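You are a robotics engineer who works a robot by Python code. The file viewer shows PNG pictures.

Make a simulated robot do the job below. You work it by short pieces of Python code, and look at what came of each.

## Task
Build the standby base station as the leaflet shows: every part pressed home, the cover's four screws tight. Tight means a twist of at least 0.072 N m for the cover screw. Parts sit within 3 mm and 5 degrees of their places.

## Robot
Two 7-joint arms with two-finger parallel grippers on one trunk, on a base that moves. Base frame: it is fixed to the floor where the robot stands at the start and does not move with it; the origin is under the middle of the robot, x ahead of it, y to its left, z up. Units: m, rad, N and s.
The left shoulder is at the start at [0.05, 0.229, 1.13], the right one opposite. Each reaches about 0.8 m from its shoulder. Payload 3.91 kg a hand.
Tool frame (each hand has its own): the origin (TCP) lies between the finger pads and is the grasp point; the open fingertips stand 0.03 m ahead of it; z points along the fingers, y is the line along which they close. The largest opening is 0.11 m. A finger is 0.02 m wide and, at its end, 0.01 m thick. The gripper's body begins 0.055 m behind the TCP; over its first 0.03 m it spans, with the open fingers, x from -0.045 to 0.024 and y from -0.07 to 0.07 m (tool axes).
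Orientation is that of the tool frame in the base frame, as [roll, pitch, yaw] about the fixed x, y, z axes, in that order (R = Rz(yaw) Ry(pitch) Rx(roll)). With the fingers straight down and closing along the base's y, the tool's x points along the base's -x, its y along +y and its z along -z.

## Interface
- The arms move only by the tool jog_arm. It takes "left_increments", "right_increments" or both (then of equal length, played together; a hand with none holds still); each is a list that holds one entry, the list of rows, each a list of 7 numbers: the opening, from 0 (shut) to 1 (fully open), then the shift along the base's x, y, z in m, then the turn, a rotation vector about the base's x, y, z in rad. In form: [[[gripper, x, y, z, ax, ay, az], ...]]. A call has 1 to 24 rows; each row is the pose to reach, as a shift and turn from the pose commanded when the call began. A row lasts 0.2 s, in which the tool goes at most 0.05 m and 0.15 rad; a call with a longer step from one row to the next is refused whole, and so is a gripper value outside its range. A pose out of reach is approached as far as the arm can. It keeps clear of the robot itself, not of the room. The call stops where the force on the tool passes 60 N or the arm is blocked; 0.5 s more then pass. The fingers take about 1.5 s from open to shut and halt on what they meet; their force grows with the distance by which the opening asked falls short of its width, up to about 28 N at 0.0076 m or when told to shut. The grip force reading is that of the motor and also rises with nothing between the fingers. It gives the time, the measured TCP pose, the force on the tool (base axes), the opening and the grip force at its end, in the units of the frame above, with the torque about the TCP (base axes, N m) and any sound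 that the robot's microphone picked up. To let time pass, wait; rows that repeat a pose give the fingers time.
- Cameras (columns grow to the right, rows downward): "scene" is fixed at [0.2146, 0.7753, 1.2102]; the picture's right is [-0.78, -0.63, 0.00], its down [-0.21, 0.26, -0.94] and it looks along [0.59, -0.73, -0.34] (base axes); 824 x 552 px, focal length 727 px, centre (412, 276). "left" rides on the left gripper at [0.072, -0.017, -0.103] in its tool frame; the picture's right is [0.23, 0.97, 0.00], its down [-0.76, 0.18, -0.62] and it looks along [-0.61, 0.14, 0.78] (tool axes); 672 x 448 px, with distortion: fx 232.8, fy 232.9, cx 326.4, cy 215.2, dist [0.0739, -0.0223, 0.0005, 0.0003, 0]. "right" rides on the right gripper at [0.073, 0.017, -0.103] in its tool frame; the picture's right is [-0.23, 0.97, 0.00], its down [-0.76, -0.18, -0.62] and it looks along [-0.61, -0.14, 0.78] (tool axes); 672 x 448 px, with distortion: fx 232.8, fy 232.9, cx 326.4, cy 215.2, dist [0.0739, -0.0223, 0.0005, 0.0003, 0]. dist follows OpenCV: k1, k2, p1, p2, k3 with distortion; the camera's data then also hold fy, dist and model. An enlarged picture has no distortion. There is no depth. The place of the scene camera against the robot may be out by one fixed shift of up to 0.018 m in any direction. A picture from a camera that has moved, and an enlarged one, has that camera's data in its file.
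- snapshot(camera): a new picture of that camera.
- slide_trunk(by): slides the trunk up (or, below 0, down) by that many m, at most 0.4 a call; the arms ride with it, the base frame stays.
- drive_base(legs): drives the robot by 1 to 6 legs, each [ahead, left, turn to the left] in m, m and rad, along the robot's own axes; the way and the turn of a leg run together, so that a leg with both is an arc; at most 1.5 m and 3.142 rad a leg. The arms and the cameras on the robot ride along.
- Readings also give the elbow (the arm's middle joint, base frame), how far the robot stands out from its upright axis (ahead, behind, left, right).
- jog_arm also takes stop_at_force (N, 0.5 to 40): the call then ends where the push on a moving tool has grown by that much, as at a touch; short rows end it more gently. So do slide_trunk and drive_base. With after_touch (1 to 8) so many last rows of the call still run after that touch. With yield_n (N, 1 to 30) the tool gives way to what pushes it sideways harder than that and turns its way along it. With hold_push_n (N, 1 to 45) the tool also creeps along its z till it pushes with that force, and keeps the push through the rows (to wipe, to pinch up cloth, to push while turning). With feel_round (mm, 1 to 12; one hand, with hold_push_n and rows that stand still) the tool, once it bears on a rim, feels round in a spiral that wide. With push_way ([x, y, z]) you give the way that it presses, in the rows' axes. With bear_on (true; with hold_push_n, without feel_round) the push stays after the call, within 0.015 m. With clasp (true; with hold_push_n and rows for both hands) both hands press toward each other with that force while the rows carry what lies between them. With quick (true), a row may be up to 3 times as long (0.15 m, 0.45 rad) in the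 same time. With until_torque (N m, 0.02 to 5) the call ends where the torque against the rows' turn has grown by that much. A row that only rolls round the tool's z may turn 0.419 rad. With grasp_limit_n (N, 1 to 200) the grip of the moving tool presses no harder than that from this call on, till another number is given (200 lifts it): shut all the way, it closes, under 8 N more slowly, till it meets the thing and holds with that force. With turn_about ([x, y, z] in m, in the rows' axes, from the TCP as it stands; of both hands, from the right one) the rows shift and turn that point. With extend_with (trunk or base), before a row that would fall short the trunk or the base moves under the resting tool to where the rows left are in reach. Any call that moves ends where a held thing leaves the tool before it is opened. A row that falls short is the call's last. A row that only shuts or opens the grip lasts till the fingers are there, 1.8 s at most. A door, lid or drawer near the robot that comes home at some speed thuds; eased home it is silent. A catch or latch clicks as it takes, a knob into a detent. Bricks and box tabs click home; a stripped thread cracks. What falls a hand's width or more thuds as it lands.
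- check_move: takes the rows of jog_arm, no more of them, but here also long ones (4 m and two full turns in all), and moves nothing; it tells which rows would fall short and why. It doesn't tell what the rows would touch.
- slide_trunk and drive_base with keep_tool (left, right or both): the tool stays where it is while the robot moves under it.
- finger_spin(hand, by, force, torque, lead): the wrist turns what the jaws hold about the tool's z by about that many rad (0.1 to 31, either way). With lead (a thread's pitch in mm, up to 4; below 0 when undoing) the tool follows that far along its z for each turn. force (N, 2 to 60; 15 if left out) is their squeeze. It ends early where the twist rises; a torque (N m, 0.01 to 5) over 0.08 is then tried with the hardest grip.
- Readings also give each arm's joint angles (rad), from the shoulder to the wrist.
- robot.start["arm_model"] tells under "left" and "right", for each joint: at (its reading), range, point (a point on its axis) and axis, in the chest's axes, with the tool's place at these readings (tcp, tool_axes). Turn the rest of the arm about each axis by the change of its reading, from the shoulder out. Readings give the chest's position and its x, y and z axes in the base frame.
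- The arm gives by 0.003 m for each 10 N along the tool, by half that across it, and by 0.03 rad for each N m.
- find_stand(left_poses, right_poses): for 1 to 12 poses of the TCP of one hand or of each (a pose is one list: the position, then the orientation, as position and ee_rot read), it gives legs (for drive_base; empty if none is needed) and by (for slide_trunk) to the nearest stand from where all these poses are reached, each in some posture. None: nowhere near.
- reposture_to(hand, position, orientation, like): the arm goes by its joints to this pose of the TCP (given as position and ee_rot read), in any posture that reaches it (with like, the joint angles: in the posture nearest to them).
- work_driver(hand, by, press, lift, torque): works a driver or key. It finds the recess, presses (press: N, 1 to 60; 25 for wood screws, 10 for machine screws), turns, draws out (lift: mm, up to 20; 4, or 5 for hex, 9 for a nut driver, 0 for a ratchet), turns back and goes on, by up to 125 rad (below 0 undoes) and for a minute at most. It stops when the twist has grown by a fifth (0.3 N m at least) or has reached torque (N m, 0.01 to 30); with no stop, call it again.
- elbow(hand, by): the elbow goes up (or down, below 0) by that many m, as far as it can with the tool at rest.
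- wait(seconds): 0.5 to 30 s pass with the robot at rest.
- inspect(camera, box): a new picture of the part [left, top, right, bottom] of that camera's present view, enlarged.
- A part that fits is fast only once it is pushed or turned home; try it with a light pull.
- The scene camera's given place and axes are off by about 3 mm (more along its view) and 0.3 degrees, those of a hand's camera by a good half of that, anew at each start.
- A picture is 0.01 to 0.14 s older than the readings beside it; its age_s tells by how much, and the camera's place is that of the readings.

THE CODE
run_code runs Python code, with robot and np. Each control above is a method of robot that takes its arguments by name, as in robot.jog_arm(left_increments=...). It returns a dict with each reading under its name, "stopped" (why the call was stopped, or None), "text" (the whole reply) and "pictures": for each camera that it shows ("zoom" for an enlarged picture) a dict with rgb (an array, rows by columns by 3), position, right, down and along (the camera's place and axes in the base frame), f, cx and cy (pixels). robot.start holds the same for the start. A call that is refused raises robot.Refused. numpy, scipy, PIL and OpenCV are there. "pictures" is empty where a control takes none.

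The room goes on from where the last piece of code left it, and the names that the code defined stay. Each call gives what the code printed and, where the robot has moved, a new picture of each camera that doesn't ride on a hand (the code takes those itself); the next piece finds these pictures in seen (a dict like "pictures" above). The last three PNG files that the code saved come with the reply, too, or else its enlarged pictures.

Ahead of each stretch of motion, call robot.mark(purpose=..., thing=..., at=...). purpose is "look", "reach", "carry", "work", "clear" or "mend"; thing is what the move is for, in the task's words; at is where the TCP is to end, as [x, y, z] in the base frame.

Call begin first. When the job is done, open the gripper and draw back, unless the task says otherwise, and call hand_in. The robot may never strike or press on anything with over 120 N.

Request:
begin()

```text
The code runs in /workdir/runs/start0.
time: 0.0
left_position: [0.5259, 0.117, 1.0845]
left_ee_rot: [-3.142, 0.0, 3.14]
left_force: [0.0, 0.4, -0.3]
left_ft_torque: [0.02, 0.0, 0.02]
left_gripper_width: 0.1098
left_grasp_force: 0.0
left_joint angles: [1.88, 0.419, -1.595, 1.302, -1.325, 1.742, -2.239]
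left_elbow: [0.3282, 0.3389, 1.216]
right_position: [0.2954, -0.1929, 1.0588]
right_ee_rot: [-3.142, 0.0, -3.14]
right_force: [0.1, 0.3, -0.4]
right_ft_torque: [0.02, -0.02, 0.01]
right_gripper_width: 0.11
right_grasp_force: 0.1
right_joint angles: [1.693, 0.97, -1.211, 2.34, -1.19, 1.845, -1.705]
right_elbow: [0.2387, -0.4767, 1.1592]
trunk travel left (down, up): [-0.35, 0.153]
robot x, y, heading: [0.0027, 0.0016, 0.001]
stands out: [0.573, 0.295, 0.4, 0.539]
chest position: [0.0006, -0.0, 1.1301]
chest axes: [[1.0, 0.0, 0.0], [0.0, 1.0, 0.0], [0.0, 0.0, 1.0]]
at 0 s; pictures: scene
```

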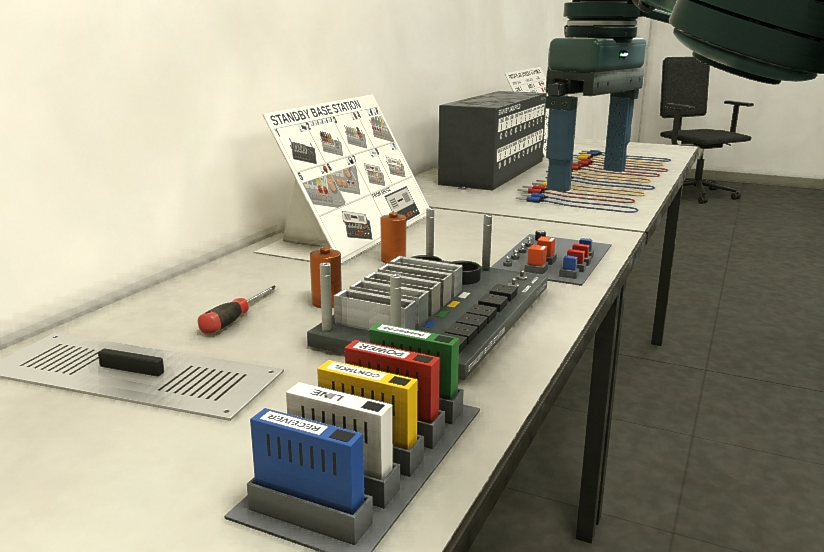

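```python
from PIL import Image
import cv2, json
print(robot.start.keys())
def save(p,name):
    Image.fromarray(np.asarray(p['rgb']).astype(np.uint8)).save(name)
r=robot.inspect(camera='scene',box=[255,85,445,265]); save(r['pictures']['zoom'],'a.png'); print(r['pictures']['zoom']['rgb'].shape)
r=robot.snapshot(camera='left'); L0=r['pictures']['left']; save(L0,'b.png'); print({k:v for k,v in L0.items() if k!='rgb'})
r=robot.snapshot(camera='right'); R0=r['pictures']['right']; save(R0,'c.png'); print({k:v for k,v in R0.items() if k!='rgb'})
print(robot.start['arm_model'])
```

```text
dict_keys(['stopped', 'text', 'time', 'left_position', 'left_ee_rot', 'left_force', 'left_ft_torque', 'left_gripper_width', 'left_grasp_force', 'left_joint angles', 'left_elbow', 'right_position', 'right_ee_rot', 'right_force', 'right_ft_torque', 'right_gripper_width', 'right_grasp_force', 'right_joint angles', 'right_elbow', 'trunk travel left (down, up)', 'robot x, y, heading', 'stands out', 'chest position', 'chest axes', 'pictures', 'arm_model'])
(552, 824, 3)
{'position': array([0.4527, 0.1008, 1.1865]), 'right': array([-2.279e-01,  9.737e-01,  4.000e-04]), 'down': array([0.761 , 0.1779, 0.6239]), 'along': array([ 0.6074,  0.1425, -0.7815]), 'f': 232.8, 'cx': 326.4, 'cy': 215.2, 'fy': 232.9, 'dist': array([ 0.0739, -0.0223,  0.0005,  0.0003,  0.    ]), 'model': 'radial', 'age_s': 0.039}
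{'position': array([ 0.221 , -0.1755,  1.1638]), 'right': array([2.280e-01, 9.737e-01, 7.000e-04]), 'down': array([ 0.7619, -0.1788,  0.6226]), 'along': array([ 0.6064, -0.1415, -0.7826]), 'f': 232.8, 'cx': 326.4, 'cy': 215.2, 'fy': 232.9, 'dist': array([ 0.0739, -0.0223,  0.0005,  0.0003,  0.    ]), 'model': 'radial', 'age_s': 0.035}
{'left': {'at': [1.88042, 0.41836, -1.59436, 1.30271, -1.32383, 1.74219, -2.23926], 'range': [[-1.15192, 2.96706], [-0.40143, 2.56563], [-2.56563, 2.56563], [0.03491, 2.51327], [-2.86234, 2.86234], [-2.00713, 2.00713], [-3.00197, 3.00197]], 'point': [[0.05, 0.1646, 0.0], [0.05, 0.229, 0.0], [0.1309, 0.2668, 0.0259], [0.3277, 0.3367, 0.0883], [0.401, 0.2751, 0.1096], [0.5255, 0.1174, 0.1446], [0.5256, 0.1174, 0.0896]], 'axis': [[0.0, -1.0, 0.0], [-0.3047, 0.0, 0.9525], [-0.8703, -0.4063, -0.2784], [0.2955, 0.0216, -0.9551], [-0.6105, 0.7733, -0.1714], [0.7848, 0.6198, 0.0009], [-0.0012, 0.0001, 1.0]], 'slides': [False, False, False, False, False, False, False], 'tcp': [0.5257, 0.1174, -0.0454], 'tool_axes': [[-1.0, 0.0, -0.0012], [0.0, 1.0, -0.0001], [0.0012, -0.0001, -1.0]]}, 'right': {'at': [1.69314, 0.9697, -1.21108, 2.33996, -1.18962, 1.84446, -1.70536], 'range': [[-1.15192, 2.96706], [-0.40143, 2.56563], [-2.56563, 2.56563], [0.03491, 2.51327], [-2.86234, 2.86234], [-2.00713, 2.00713], [-3.00197, 3.00197]], 'point': [[0.05, -0.1646, 0.0], [0.05, -0.229, 0.0], [0.1022, -0.3057, 0.0064], [0.2385, -0.4741, 0.0303], [0.269, -0.387, 0.0634], [0.2953, -0.1924, 0.1187], [0.2953, -0.1924, 0.0637]], 'axis': [[0.0, -1.0, 0.0], [0.1221, 0.0, -0.9925], [0.5613, -0.8247, 0.069], [-0.4024, -0.1991, 0.8935], [0.1292, 0.954, 0.2707], [-0.991, 0.1342, 0.0], [0.0001, 0.0004, -1.0]], 'slides': [False, False, False, False, False, False, False], 'tcp': [0.2954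, -0.1923, -0.0713], 'tool_axes': [[-1.0, 0.0, -0.0001], [0.0, 1.0, 0.0004], [0.0001, 0.0004, -1.0]]}}
at 0 s; pictures: a.png, b.png, c.png
```

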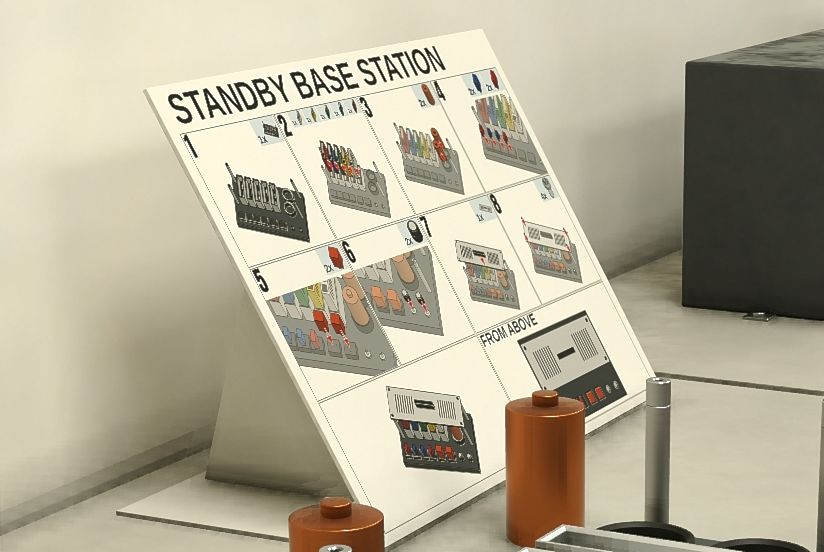

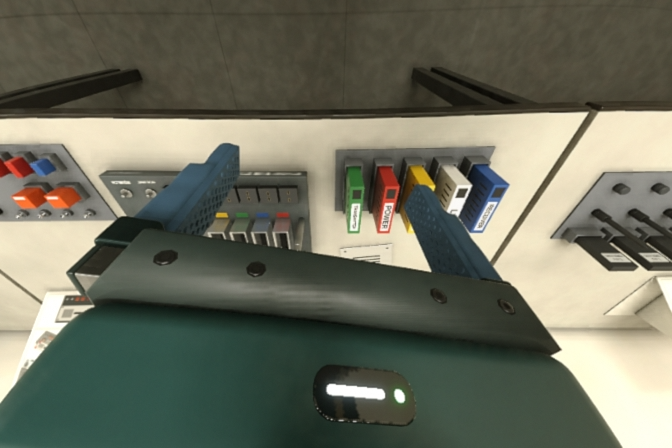

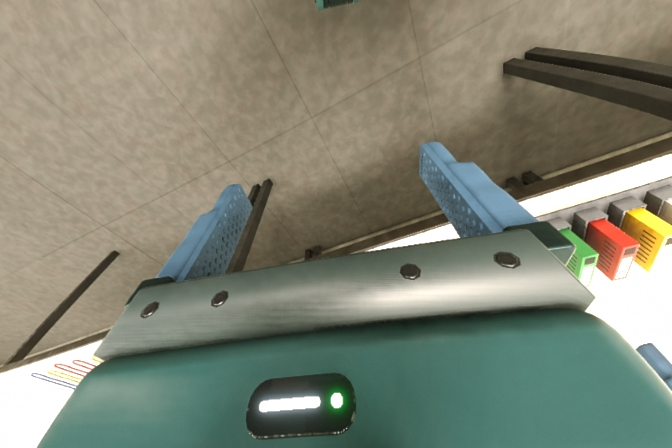

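```python
def zoom(cam,box,name):
    r=robot.inspect(camera=cam,box=box); p=r['pictures']['zoom']; save(p,name); return p
Z1=zoom('scene',[275,105,345,175],'a.png')
Z2=zoom('scene',[335,100,405,165],'b.png')
Z3=zoom('scene',[295,155,375,215],'c.png')
print({k:v for k,v in Z1.items() if k!='rgb'})
```

```text
{'position': array([0.2146, 0.7753, 1.2102]), 'right': array([-0.7789, -0.6272,  0.    ]), 'down': array([-0.2109,  0.2619, -0.9418]), 'along': array([ 0.5907, -0.7335, -0.3363]), 'f': 5732.5, 'cx': 1216.3, 'cy': 1348.5, 'age_s': 0.047}
at 0 s; pictures: a.png, b.png, c.png
```

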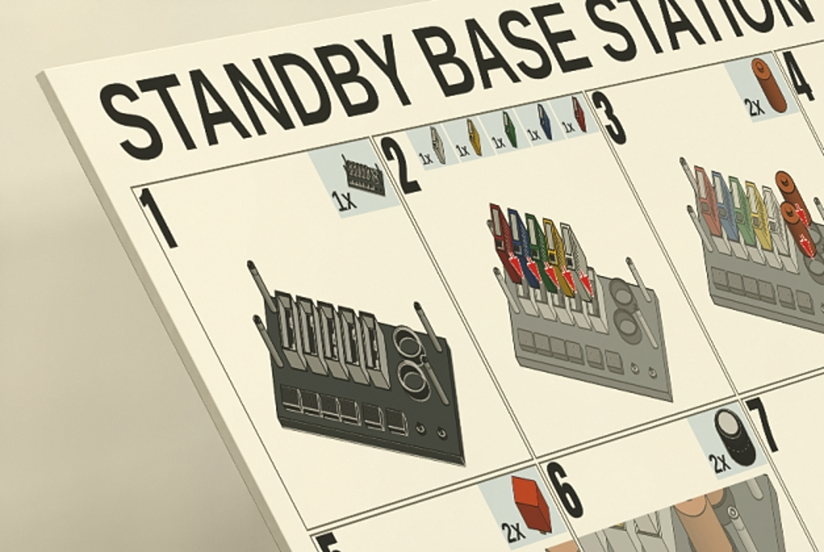

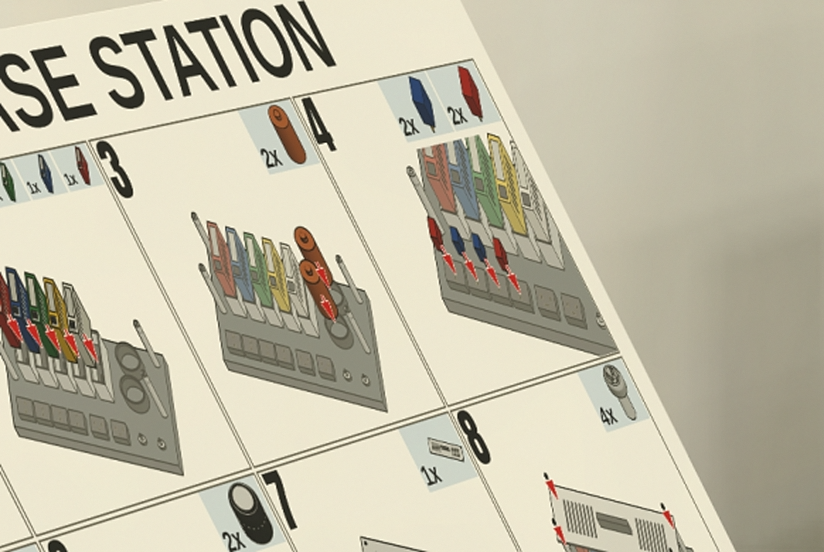

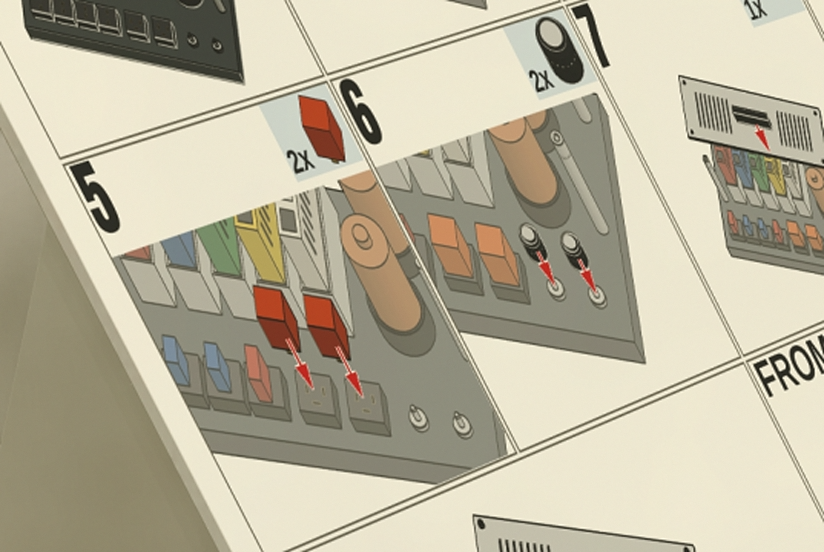

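```python
Z1=zoom('scene',[355,135,425,195],'a.png')
Z2=zoom('scene',[330,180,430,250],'b.png')
Z3=zoom('scene',[290,195,560,385],'c.png')
```

```text
at 0 s; pictures: a.png, b.png, c.png
```

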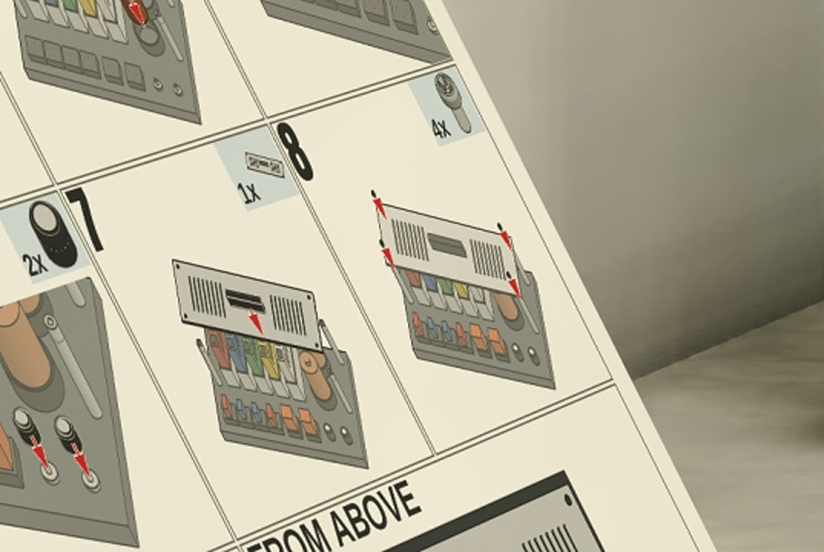

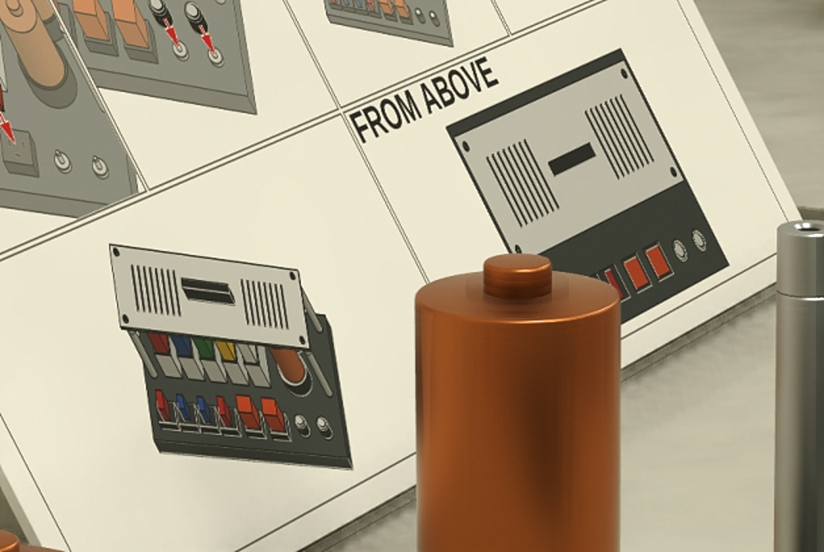

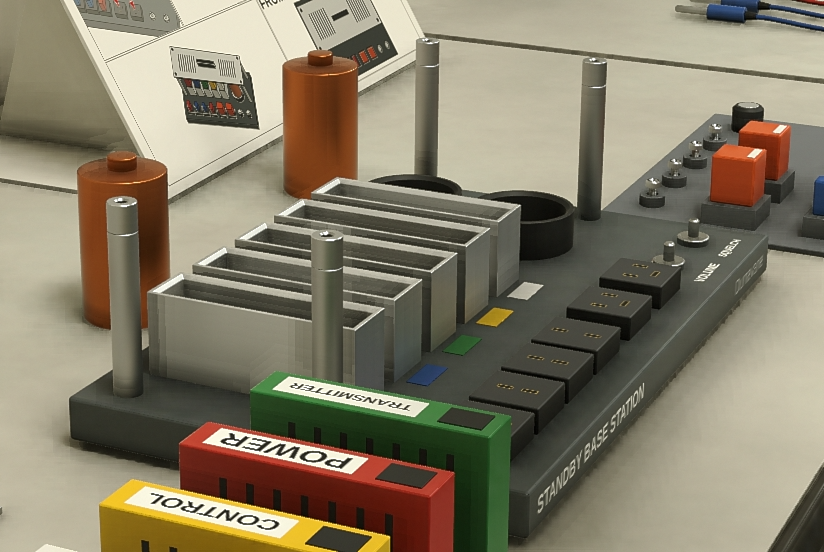

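```python
Z1=zoom('scene',[485,215,620,305],'a.png')
Z2=zoom('scene',[220,310,490,550],'b.png')
Z3=zoom('scene',[0,260,300,430],'c.png')
```

```text
at 0 s; pictures: a.png, b.png, c.png
```

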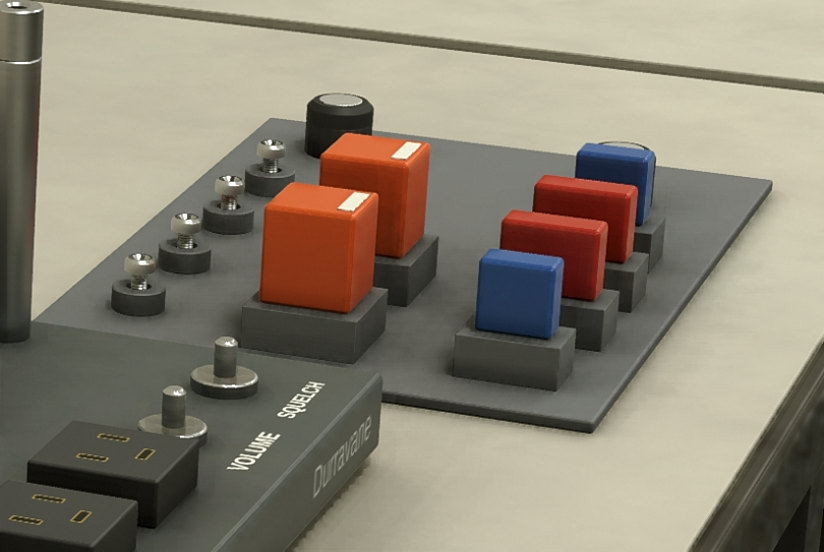

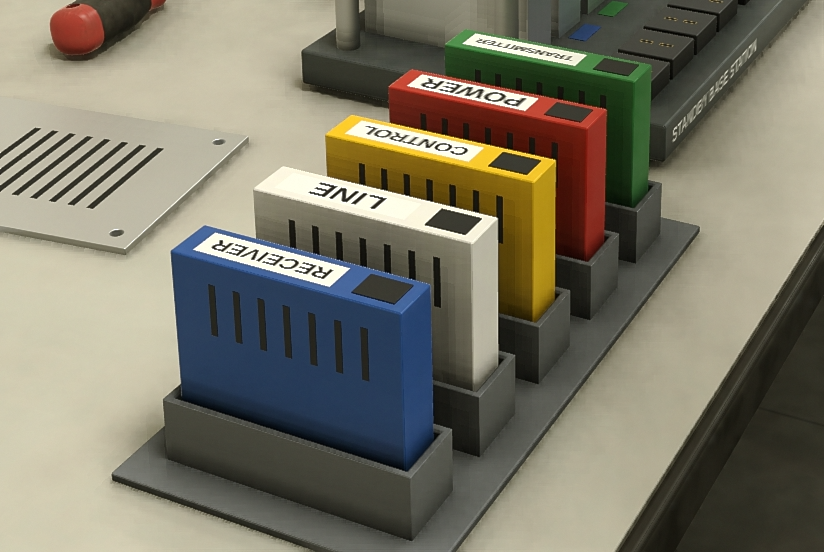

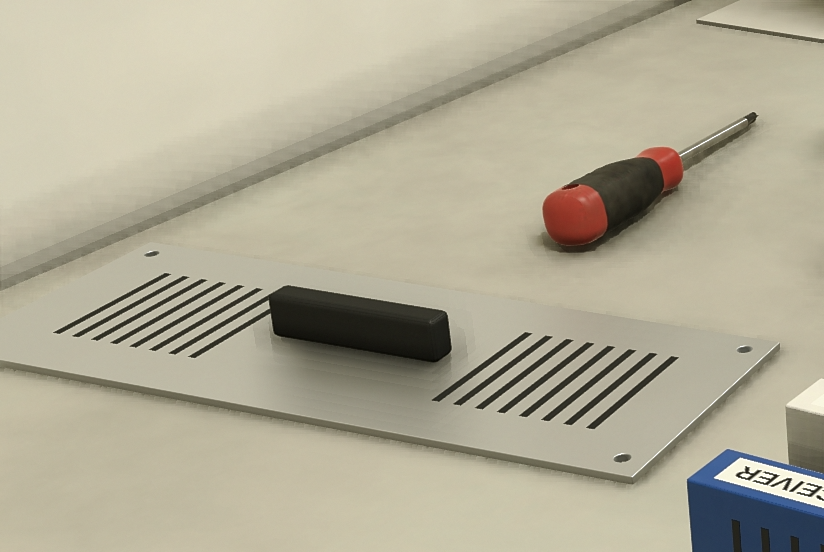

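```python
ZA=zoom('left',[320,130,520,265],'a.png')
ZB=zoom('left',[170,150,330,260],'b.png')
ZC=zoom('left',[0,130,170,240],'c.png')
for Z in (ZA,ZB,ZC): print({k:v for k,v in Z.items() if k!='rgb'}, Z['rgb'].shape)
```

```text
{'position': array([0.4527, 0.1008, 1.1865]), 'right': array([-2.279e-01,  9.737e-01,  4.000e-04]), 'down': array([0.761 , 0.1779, 0.6239]), 'along': array([ 0.6074,  0.1425, -0.7815]), 'f': 777.8, 'cx': 35.3, 'cy': 282.1, 'age_s': 0.039} (448, 672, 3)
{'position': array([0.4527, 0.1008, 1.1865]), 'right': array([-2.279e-01,  9.737e-01,  4.000e-04]), 'down': array([0.761 , 0.1779, 0.6239]), 'along': array([ 0.6074,  0.1425, -0.7815]), 'f': 952.7, 'cx': 640.2, 'cy': 265.3, 'age_s': 0.039} (448, 672, 3)
{'position': array([0.4527, 0.1008, 1.1865]), 'right': array([-2.279e-01,  9.737e-01,  4.000e-04]), 'down': array([0.761 , 0.1779, 0.6239]), 'along': array([ 0.6074,  0.1425, -0.7815]), 'f': 979.0, 'cx': 1302.9, 'cy': 346.8, 'age_s': 0.039} (448, 672, 3)
at 0 s; pictures: a.png, b.png, c.png
```

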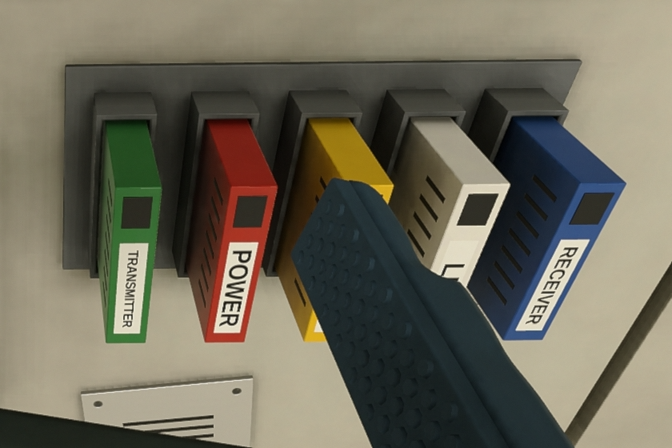

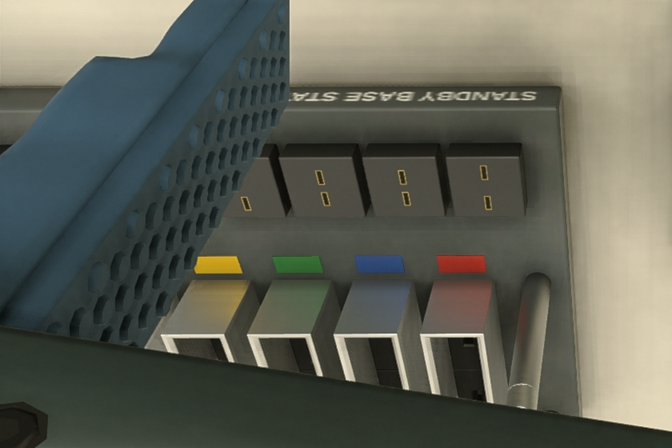

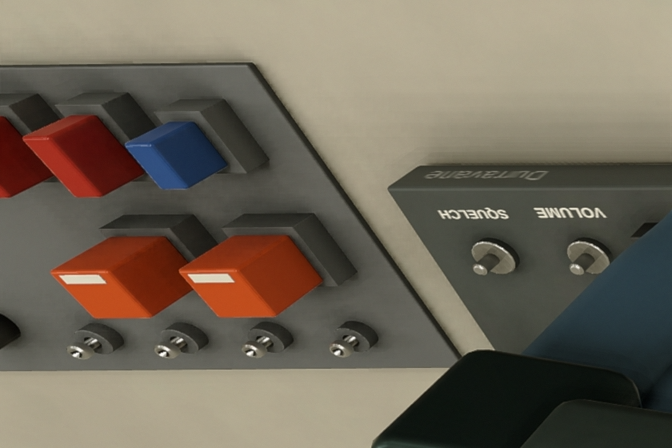

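```python
from scipy.spatial.transform import Rotation as Rot
from scipy.optimize import least_squares
def camR(p): 
    M=np.array([p['right'],p['down'],p['along']],float).T
    U,S,Vt=np.linalg.svd(M); return U@Vt
def ray(p,u,v):
    fx=p['f']; fy=p.get('fy',fx)
    if 'dist' in p and p['dist'] is not None:
        K=np.array([[fx,0,p['cx']],[0,fy,p['cy']],[0,0,1.]])
        x,y=cv2.undistortPointsIter(np.array([[[u,v]]],float),K,np.array(p['dist'],float),None,None,(3,100,1e-10))[0,0]
    else: x,y=(u-p['cx'])/fx,(v-p['cy'])/fy
    d=camR(p)@np.array([x,y,1.]); return np.array(p['position'],float), d/np.linalg.norm(d)
def proj(p,X):
    X=np.atleast_2d(np.array(X,float)); c=(X-np.array(p['position']))@camR(p)
    x=c[:,0]/c[:,2]; y=c[:,1]/c[:,2]
    if 'dist' in p and p['dist'] is not None:
        k1,k2,p1,p2,k3=p['dist']; r2=x*x+y*y; k=1+k1*r2+k2*r2**2+k3*r2**3
        x,y=x*k+2*p1*x*y+p2*(r2+2*x*x), y*k+p1*(r2+2*y*y)+2*p2*x*y
    return np.squeeze(np.c_[x*p['f']+p['cx'], y*p.get('fy',p['f'])+p['cy']])
def tri(*obs):
    A=np.zeros((3,3)); b=np.zeros(3); rs=[ray(*o) for o in obs]
    for o,d in rs:
        M=np.eye(3)-np.outer(d,d); A+=M; b+=M@o
    X=np.linalg.solve(A,b)
    return X,[float(np.linalg.norm(np.cross(X-o,d))) for o,d in rs]
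def onz(p,u,v,z):
    o,d=ray(p,u,v); return o+d*(z-o[2])/d[2]
np.set_printoptions(precision=4,suppress=True,linewidth=150)
SP,SC,SV=Z1,Z2,Z3
SB=zoom('scene',[290,195,560,385],'a.png')
pairs={'blue nx+y':((SC,402,312),(ZA,626,182)),'blue nx-y':((SC,431,284),(ZA,574,183)),'blue fx-y':((SC,205,226),(ZA,503,339)),'blue fx+y':((SC,172,251),(ZA,540,339)),
'green nx+y':((SC,637,80),(ZA,161,187)),'green nx-y':((SC,652,63),(ZA,115,187)),'green fx-y':((SC,464,29),(ZA,107,343)),'green fx+y':((SC,446,44),(ZA,144,343)),
'plate nx-y':((SC,699,226),(ZA,65,65)),
'cover hole1':((SV,744,349),(ZA,98,404)),'cover hole2':((SV,622,457),(ZA,236,391)),
'squelch top':((SP,226,340),(ZC,479,268)),'vol top':((SP,174,389),(ZC,576,268)),
'screw1':((SP,140,257),(ZC,337,351)),'screw4':((SP,271,143),(ZC,74,352)),
'tray nx+y':((SP,591,425),(ZC,252,64)),
'chassis nx+y':((SB,530,490),(ZB,560,108)),'chassis nx-y':((SP,381,374),(ZC,388,188)),
}
for k,v in pairs.items():
    X,e=tri(*v); print(k,X,np.round(e,4))
```

```text
blue nx+y [0.5737 0.4077 0.8798] [0.0012 0.0012]
blue nx-y [0.5799 0.3859 0.8784] [0.001 0.001]
blue fx-y [0.6744 0.4119 0.8793] [0.0017 0.0017]
blue fx+y [0.6701 0.4316 0.879 ] [0.0017 0.0017]
green nx+y [0.6225 0.1997 0.8812] [0.0002 0.0002]
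green nx-y [0.6279 0.1795 0.8808] [0.0002 0.0002]
green fx-y [0.7242 0.2042 0.88  ] [0.0009 0.0009]
green fx+y [0.7191 0.2234 0.8801] [0.0006 0.0006]
plate nx-y [0.6142 0.1551 0.7873] [0.0001 0.0001]
cover hole1 [0.8675 0.2465 0.788 ] [0.0014 0.0014]
cover hole2 [0.8316 0.3425 0.7878] [0.0019 0.0019]
squelch top [ 0.7729 -0.2002  0.824 ] [0.001 0.001]
vol top [ 0.7631 -0.1581  0.8242] [0.0009 0.0009]
screw1 [ 0.8605 -0.2997  0.8041] [0.0016 0.0016]
screw4 [ 0.892  -0.4294  0.8031] [0.0018 0.0018]
tray nx+y [ 0.7131 -0.2958  0.7866] [0.0022 0.0022]
chassis nx+y [0.664  0.1138 0.8126] [0.0004 0.0004]
chassis nx-y [ 0.7479 -0.2388  0.8097] [0.0019 0.0019]
at 0 s; pictures: a.png
```

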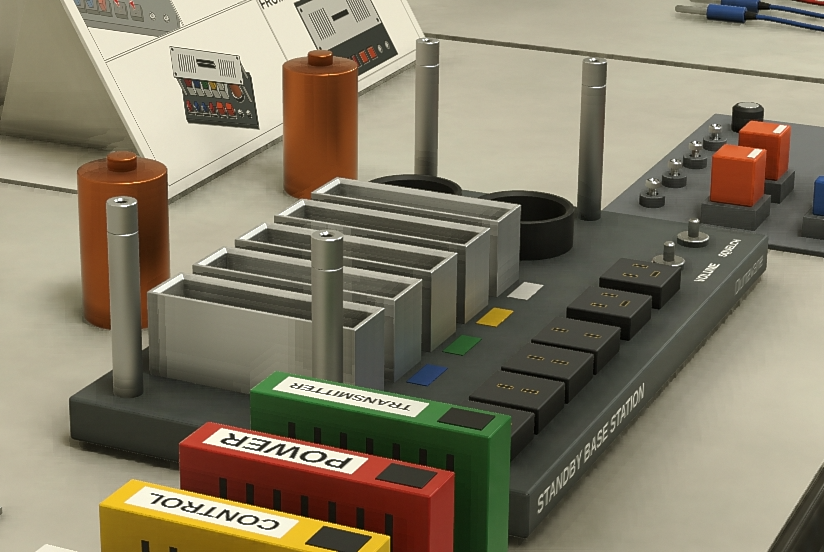

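```python
S0=robot.start['pictures']['scene']
th=np.radians(13.4)
def uv(X,th=None):
    th=np.radians(13.4) if th is None else th
    c,s=np.cos(th),np.sin(th); return np.array([c*X[0]+s*X[1],-s*X[0]+c*X[1],X[2]])
for k,v in pairs.items():
    X,e=tri(*v); print(k,uv(X))
zt=0.784
for n,(p,u,v,z) in {'edge1':(S0,445,545,zt),'edge2':(S0,643,233,zt),'wall1':(S0,0,345,zt),'wall2':(S0,270,240,zt),
 'leg':(S0,590,540,0),'leg2':(S0,658,345,0),
 'drv butt':(SV,566,218,zt+.015),'drv tip':(SV,755,117,zt+.012),
 'cover c1':(SV,780,343,zt+.003),'cover c2':(SV,633,478,zt+.003),'hole3':(SV,152,253,zt+.003),
 'cell1 base':(SB,125,312,zt),'cell2 base':(SB,321,187,zt),
 'post1':(SB,127,392,.811),'post3':(SB,590,216,.811),'ch far':(SB,70,400,.811),
 'leaflet':(S0,345,262,zt),'leaflet2':(S0,432,206,zt),'leaf base':(S0,255,251,zt)}.items():
    X=onz(p,u,v,z); print(n,X,uv(X))
for n,(u,v) in {'p1':(122,201),'p2':(326,235),'p3':(594,60),'p4':(427,40)}.items():
    for z in (0.9,0.91,0.92): print(n,uv(onz(SB,u,v,z)))
ZD=zoom('left',[0,230,170,400],'a.png')
ZE=zoom('left',[500,100,672,330],'b.png')
ZF=zoom('scene',[530,90,660,200],'c.png')
```

```text
blue nx+y [0.6525 0.2636 0.8798]
blue nx-y [0.6536 0.241  0.8784]
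blue fx-y [0.7515 0.2443 0.8793]
blue fx+y [0.7519 0.2646 0.879 ]
green nx+y [0.6518 0.05   0.8812]
green nx-y [0.6524 0.0291 0.8808]
green fx-y [0.7518 0.0308 0.88  ]
green fx+y [0.7513 0.0507 0.8801]
plate nx-y [0.6334 0.0086 0.7873]
cover hole1 [0.901  0.0388 0.788 ]
cover hole2 [0.8883 0.1405 0.7878]
squelch top [ 0.7054 -0.3739  0.824 ]
vol top [ 0.7057 -0.3307  0.8242]
screw1 [ 0.7676 -0.491   0.8041]
screw4 [ 0.7682 -0.6244  0.8031]
tray nx+y [ 0.6251 -0.453   0.7866]
chassis nx+y [ 0.6723 -0.0431  0.8126]
chassis nx-y [ 0.6722 -0.4056  0.8097]
edge1 [0.5116 0.3614 0.784 ] [0.5815 0.233  0.784 ]
edge2 [ 0.7548 -0.6653  0.784 ] [ 0.5801 -0.8221  0.784 ]
wall1 [1.228  0.4217 0.784 ] [1.2923 0.1256 0.784 ]
wall2 [ 1.3231 -0.1429  0.784 ] [ 1.2539 -0.4456  0.784 ]
leg [ 0.7915 -0.6377  0.    ] [ 0.6222 -0.8038  0.    ]
leg2 [ 1.0876 -1.8429  0.    ] [ 0.6309 -2.0448  0.    ]
drv butt [1.0378 0.2193 0.799 ] [ 1.0604 -0.0272  0.799 ]
drv tip [1.082  0.0533 0.796 ] [ 1.0649 -0.1989  0.796 ]
cover c1 [0.8631 0.2298 0.787 ] [0.8929 0.0235 0.787 ]
cover c2 [0.8189 0.3484 0.787 ] [0.8773 0.1491 0.787 ]
hole3 [1.1891 0.3632 0.787 ] [1.2409 0.0777 0.787 ]
cell1 base [0.991  0.0275 0.784 ] [ 0.9704 -0.2029  0.784 ]
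cell2 base [ 1.0476 -0.2047  0.784 ] [ 0.9716 -0.4419  0.784 ]
post1 [0.8694 0.1456 0.811 ] [ 0.8795 -0.0598  0.811 ]
post3 [ 0.8396 -0.1993  0.811 ] [ 0.7706 -0.3885  0.811 ]
ch far [0.8834 0.1685 0.811 ] [ 0.8984 -0.0408  0.811 ]
leaflet [ 1.1075 -0.1367  0.784 ] [ 1.0457 -0.3896  0.784 ]
leaflet2 [ 1.2378 -0.5714  0.784 ] [ 1.0716 -0.8427  0.784 ]
leaf base [ 1.2891 -0.0761  0.784 ] [ 1.2364 -0.3728  0.784 ]
p1 [ 0.8859 -0.0726  0.9   ]
p1 [ 0.8699 -0.0475  0.91  ]
p1 [ 0.8539 -0.0225  0.92  ]
p2 [ 0.7809 -0.0713  0.9   ]
p2 [ 0.7682 -0.0463  0.91  ]
p2 [ 0.7556 -0.0213  0.92  ]
p3 [ 0.7762 -0.4016  0.9   ]
p3 [ 0.7637 -0.366   0.91  ]
p3 [ 0.7512 -0.3303  0.92  ]
p4 [ 0.8806 -0.4025  0.9   ]
p4 [ 0.8648 -0.3668  0.91  ]
p4 [ 0.8489 -0.3311  0.92  ]
at 0 s; pictures: a.png, b.png, c.png
```

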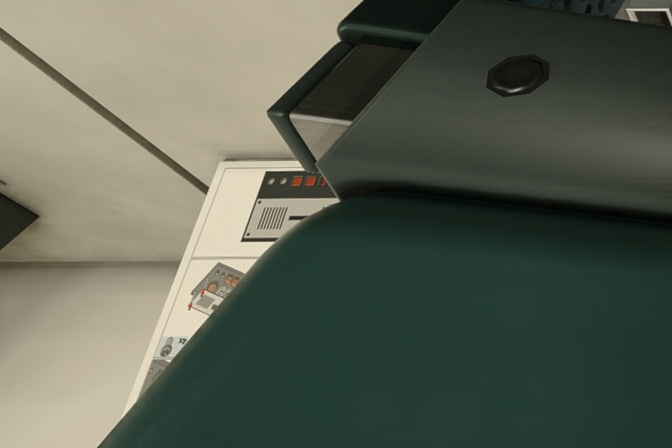

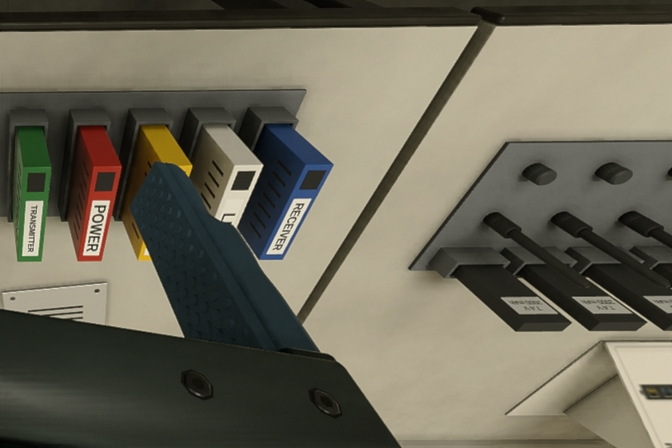

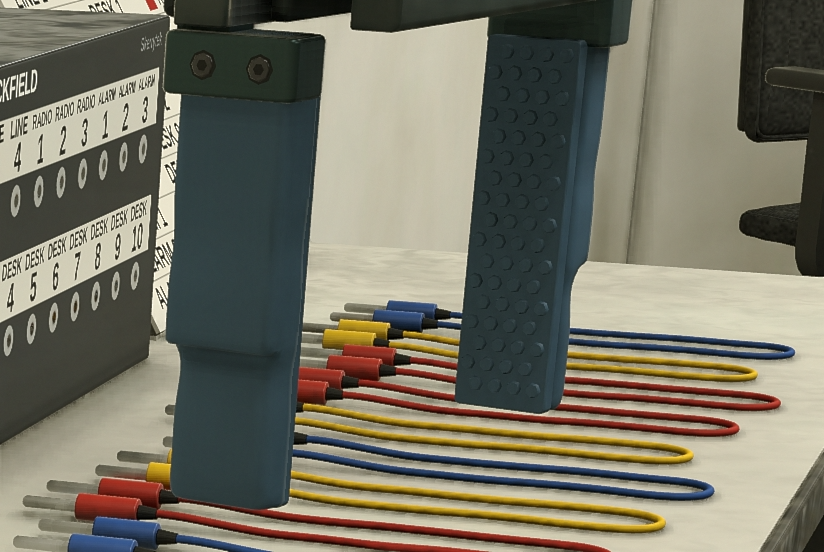

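```python
P=np.array(robot.start['left_position'])
for d,obs in (([.01,-.055,-.03],(456,402)),([-.01,-.055,-.03],(549,414)),([.01,.065,-.03],(172,495)),([-.01,.065,-.03],(282,508))):
    X=P+d; print(proj(ZF,X),obs)
    o,r=ray(ZF,*obs); print('  miss',(X-o)-r*((X-o)@r))
def xy(u,v,z,th=np.radians(13.4)):
    c,s=np.cos(th),np.sin(th); return np.array([c*u-s*v,s*u+c*v,z])
def down(yaw): return [np.pi,0,np.pi+yaw]
Lp=[list(xy(*p))+down(th) for p in [(0.70,0.255,0.88),(0.70,0.255,1.0),(0.82,-0.1,0.88),(0.82,-0.27,0.88),(1.04,0.07,0.82),(1.06,-0.06,0.80),(0.97,-0.2,0.85),(0.82,-0.22,0.95)]]
Rp=[list(xy(*p))+down(th) for p in [(0.97,-0.44,0.85),(0.66,-0.62,0.83),(0.77,-0.62,0.83),(0.70,-0.08,0.85),(0.87,-0.06,0.95),(0.87,-0.39,0.95)]]
try:
    r=robot.find_stand(left_poses=Lp,right_poses=Rp); print(r['text'])
except Exception as e: print(e)
```

```text
[433.297  418.8659] (456, 402)
  miss [ 0.0036  0.0024 -0.0037]
[523.4375 431.2194] (549, 414)
  miss [ 0.0041  0.0025 -0.0037]
[150.0509 521.2705] (172, 495)
  miss [ 0.0027  0.0027 -0.0049]
[247.0854 537.0756] (282, 508)
  miss [ 0.0047  0.0037 -0.0054]
legs: None
by: None
at 0 s; pictures: scene
```

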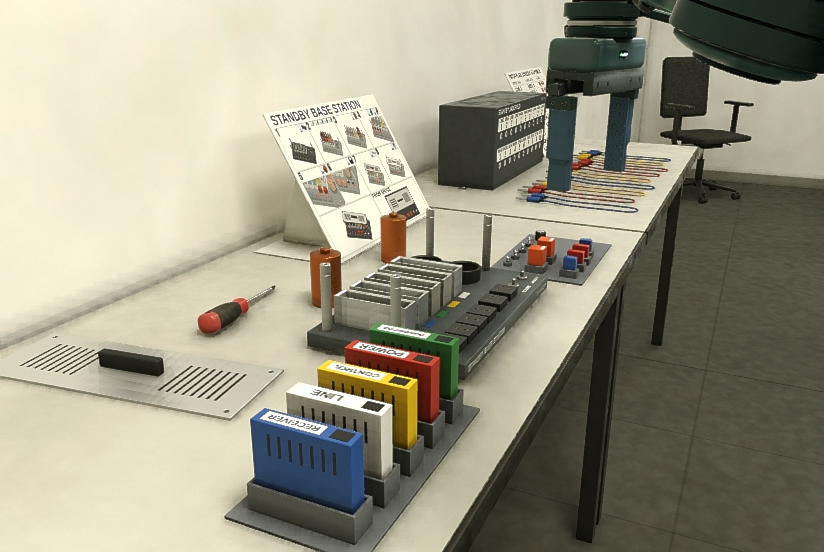

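```python
def fs(L=None,R=None):
    kw={}
    if L: kw['left_poses']=[[float(x) for x in p] for p in L]
    if R: kw['right_poses']=[[float(x) for x in p] for p in R]
    try:
        r=robot.find_stand(**kw); return r.get('legs'),r.get('by')
    except Exception as e: return str(e)
def PZ(u,v,z,yaw=0): return list(xy(u,v,z))+down(th+yaw)
print('cards',fs(L=[PZ(.70,.255,.88),PZ(.70,.255,1.0),PZ(.82,-.1,.88),PZ(.82,-.27,.88),PZ(.82,-.27,1.0)]))
print('cover',fs(L=[PZ(1.04,.07,.82)]))
print('driver',fs(L=[PZ(1.06,-.06,.80,np.pi/2)]),fs(L=[PZ(1.06,-.06,.80,-np.pi/2)]))
print('cells',fs(R=[PZ(.97,-.44,.86),PZ(.97,-.2,.86),PZ(.87,-.35,.86)]))
print('small',fs(R=[PZ(.66,-.62,.83),PZ(.77,-.62,.83),PZ(.70,-.08,.85)]))
print('far',fs(L=[PZ(1.2,.07,.82)]),fs(L=[PZ(1.15,.07,.82)]),fs(L=[PZ(1.1,.07,.82)]))
ZG=zoom('right',[240,0,440,130],'a.png')
```

```text
cards ([[0.375, -0.15, 0.0]], 0.0)
cover ([[0.375, 0.0, 0.0], [0.0, 0.0, -0.524]], -0.1)
driver ([[0.375, 0.0, 0.0], [0.0, 0.0, -1.047]], 0.0) ([[0.375, 0.0, 0.0], [0.0, 0.0, -1.047]], 0.0)
cells ([[0.45, 0.0, 0.0], [0.0, 0.0, 0.262]], -0.1)
small ([[0.375, -0.075, 0.0]], 0.0)
far (None, None) ([[0.375, 0.0, 0.0], [0.0, 0.0, -1.047]], -0.1) ([[0.375, 0.0, 0.0], [0.0, 0.0, -1.047]], -0.1)
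at 0 s; pictures: scene, a.png
```

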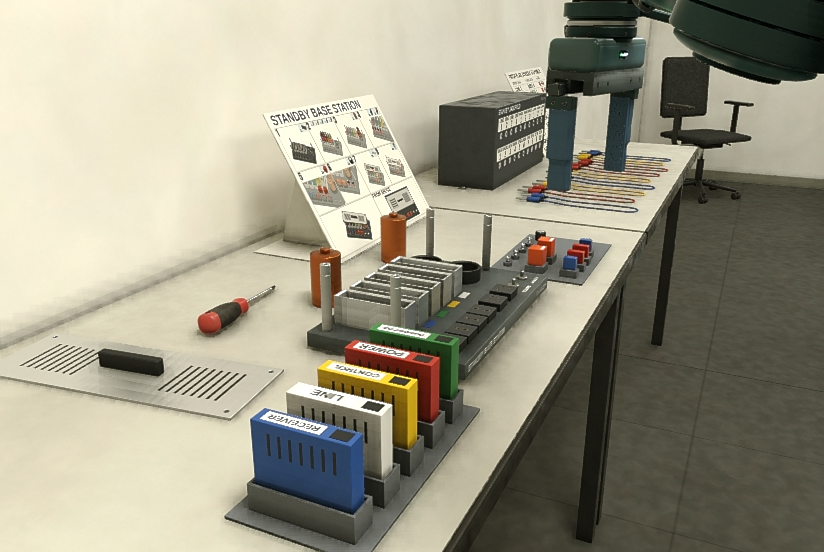

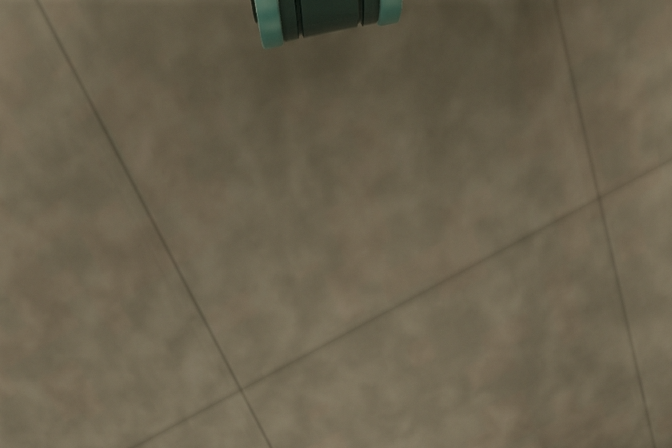

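```python
AM=robot.start['arm_model']
def fk(hand,q,full=False):
    m=AM[hand]; R=np.eye(3); t=np.zeros(3); pts=[]
    for i in range(7):
        a=np.array(m['axis'][i]); a/=np.linalg.norm(a); p=np.array(m['point'][i])
        pts.append(R@p+t)
        Ri=Rot.from_rotvec(a*(q[i]-m['at'][i])).as_matrix(); ti=p-Ri@p
        t=R@ti+t; R=R@Ri
    T=R@np.array(m['tcp'])+t; Rt=R@np.array(m['tool_axes']).T
    return (T,Rt,pts) if full else (T,Rt)
def eul(e): return Rot.from_euler('xyz',e).as_matrix()
def cm(hand,pts,st=None):
    st=st or robot.start
    P0=np.array(st[hand+'_position']); R0=eul(st[hand+'_ee_rot'])
    rows=[]
    for P,R in pts:
        rows.append([0.5]+[float(x) for x in np.array(P)-P0]+[float(x) for x in Rot.from_matrix(R@R0.T).as_rotvec()])
    try: return robot.check_move(**{hand+'_increments':[rows]})['text']
    except Exception as e: return 'ERR '+str(e)
RD=np.diag([-1.,1,-1])
def Rz(a): return Rot.from_rotvec([0,0,a]).as_matrix()
def Ry(a): return Rot.from_rotvec([0,a,0]).as_matrix()
def Rx(a): return Rot.from_rotvec([a,0,0]).as_matrix()
for ub in (0.42,0.38):
  vb=-0.17
  print('---',ub)
  def rel(u,v,z): return np.array([u-ub,v-vb,z])
  print(cm('right',[(rel(*p),RD) for p in [(.66,-.49,.9),(.66,-.49,.83),(.66,-.62,.83),(.66,-.62,.93),(.705,-.08,.93),(.705,-.08,.85),(.705,-.2,.85),(.705,-.37,.85),(.97,-.44,.88),(.97,-.2,.88),(.97,-.2,1.0),(.88,-.06,.94),(.88,-.06,1.07),(.77,-.39,1.07)]]))
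  print(cm('left',[(rel(*p),RD) for p in [(.70,.09,1.0),(.70,.09,.89),(.70,.04,.89),(.70,.255,.89),(.70,.255,1.0),(.82,-.1,1.0),(.82,-.1,.89),(.82,-.27,.89),(.82,-.27,1.0),(1.04,.07,.9),(1.04,.07,.82)]]))
```

```text
--- 0.42
right hand would fall short: row 1, 2, 3, 5, 6, 12, 13, 14 (row 1: joint 4 at its end (1 is at the shoulder); short by 0.115 m and 0.0 rad; another posture of the arm reaches the last pose; with extend_with the robot looks for a place from which the rows are in reach)
every row is in reach
--- 0.38
right hand would fall short: row 12, 13, 14 (row 12: the arm would meet the other arm; short by 0.118 m and 0.0 rad; another posture of the arm reaches the last pose; with extend_with the robot looks for a place from which the rows are in reach)
left hand would fall short: row 11 (row 11: joint 7 at its end (1 is at the shoulder); short by 0.05 m and 0.0 rad; the last pose is in reach with the trunk moved by -0.1 m; with extend_with the robot looks for a place from which the rows are in reach)
at 0 s; pictures: scene
```

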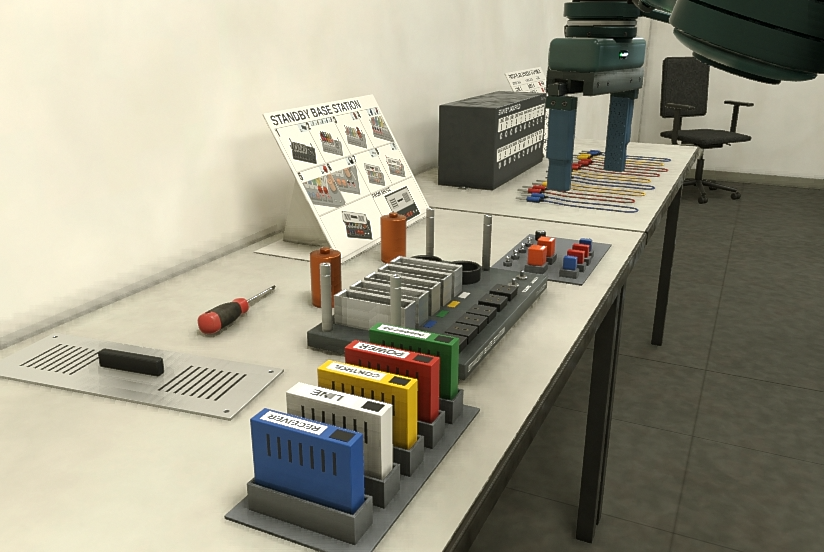

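```python
tgt=xy(0.38,-0.17,0)[:2]; a=th
V=np.array([[np.sin(a)/a,-(1-np.cos(a))/a],[(1-np.cos(a))/a,np.sin(a)/a]])
leg=np.linalg.solve(V,tgt); print(leg)
robot.mark(purpose='reach',thing='base station parts on the table',at=[float(x) for x in xy(0.38+0.526,-0.17+0.117,1.0845)])
ST=robot.drive_base(legs=[[float(leg[0]),float(leg[1]),float(a)]])
print(ST['text'])
L1=robot.snapshot(camera='left')['pictures']['left']; save(L1,'a.png')
R1=robot.snapshot(camera='right')['pictures']['right']; save(R1,'b.png')
```

```text
[ 0.3981 -0.1248]
time: 2.6
left_position: [0.8836, 0.16, 1.0852]
left_ee_rot: [3.141, 0.001, -2.905]
left_force: [-0.2, -0.2, -0.1]
left_ft_torque: [-0.01, -0.01, 0.02]
left_gripper_width: 0.1098
left_grasp_force: 0.1
left_joint angles: [1.88, 0.419, -1.593, 1.302, -1.323, 1.742, -2.239]
left_elbow: [0.6396, 0.3257, 1.2177]
right_position: [0.7323, -0.195, 1.0592]
right_ee_rot: [-3.141, -0.001, -2.906]
right_force: [-0.3, 0.2, 0.0]
right_ft_torque: [-0.03, 0.03, -0.01]
right_gripper_width: 0.11
right_grasp_force: 0.0
right_joint angles: [1.693, 0.97, -1.211, 2.34, -1.189, 1.845, -1.705]
right_elbow: [0.7424, -0.4839, 1.1598]
trunk travel left (down, up): [-0.35, 0.153]
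robot x, y, heading: [0.4032, -0.0763, 0.237]
stands out: [0.573, 0.295, 0.4, 0.539]
chest position: [0.4001, -0.0769, 1.1303]
chest axes: [[0.9725, 0.233, 0.0008], [-0.233, 0.9725, -0.0002], [-0.0008, 0.0, 1.0]]
at 3 s; pictures: scene, a.png, b.png
```

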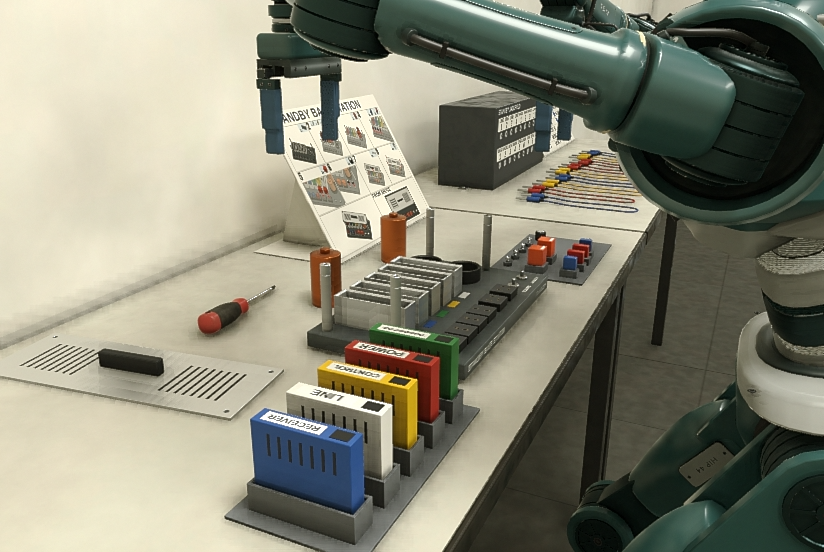

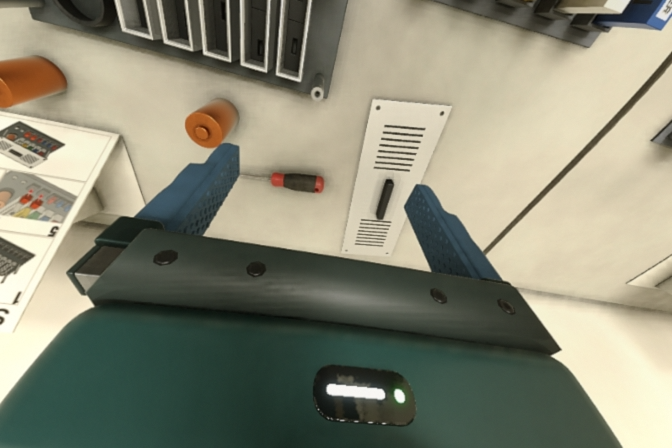

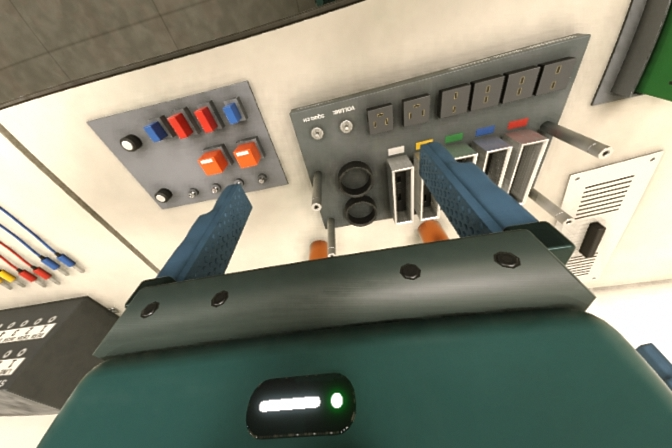

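```python
RA=zoom('right',[280,80,440,240],'a.png')
RB=zoom('right',[430,20,630,170],'b.png')
RC=zoom('right',[90,75,300,215],'c.png')
```

```text
at 3 s; pictures: a.png, b.png, c.png
```

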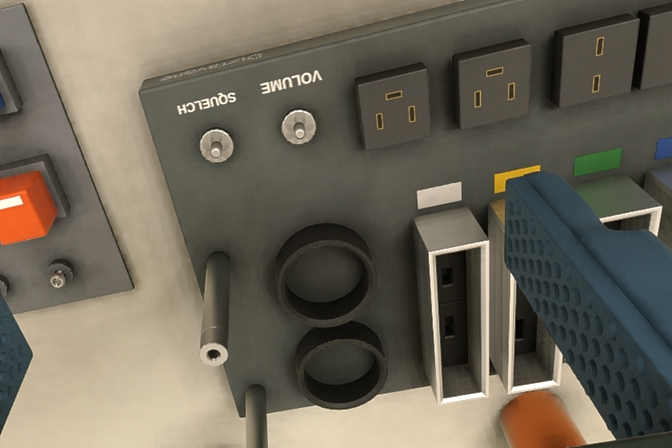

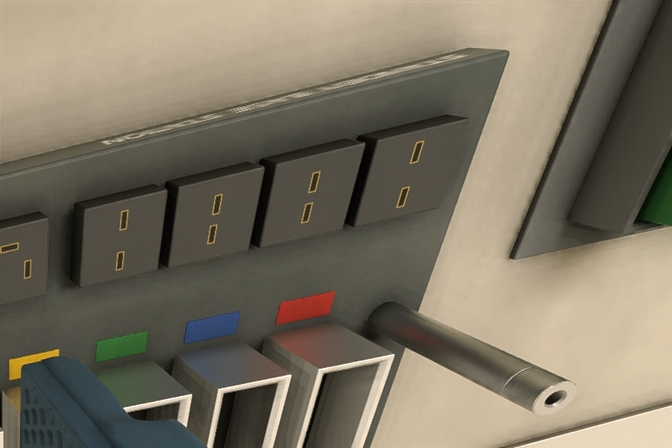

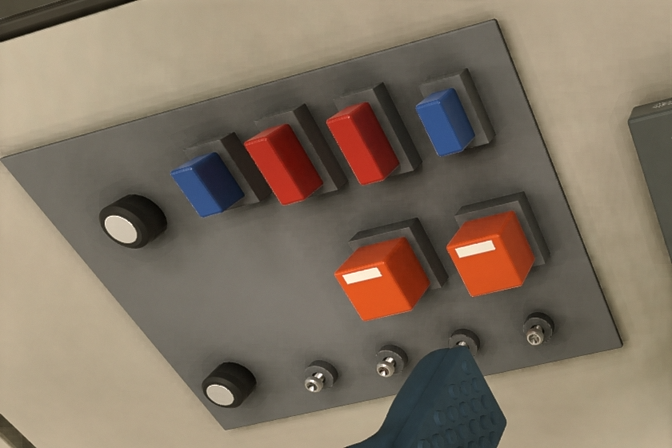

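```python
LA=zoom('left',[170,0,350,120],'a.png')
LB=zoom('left',[170,85,350,205],'b.png')
LC=zoom('left',[300,85,500,265],'c.png')
```

```text
at 3 s; pictures: a.png, b.png, c.png
```

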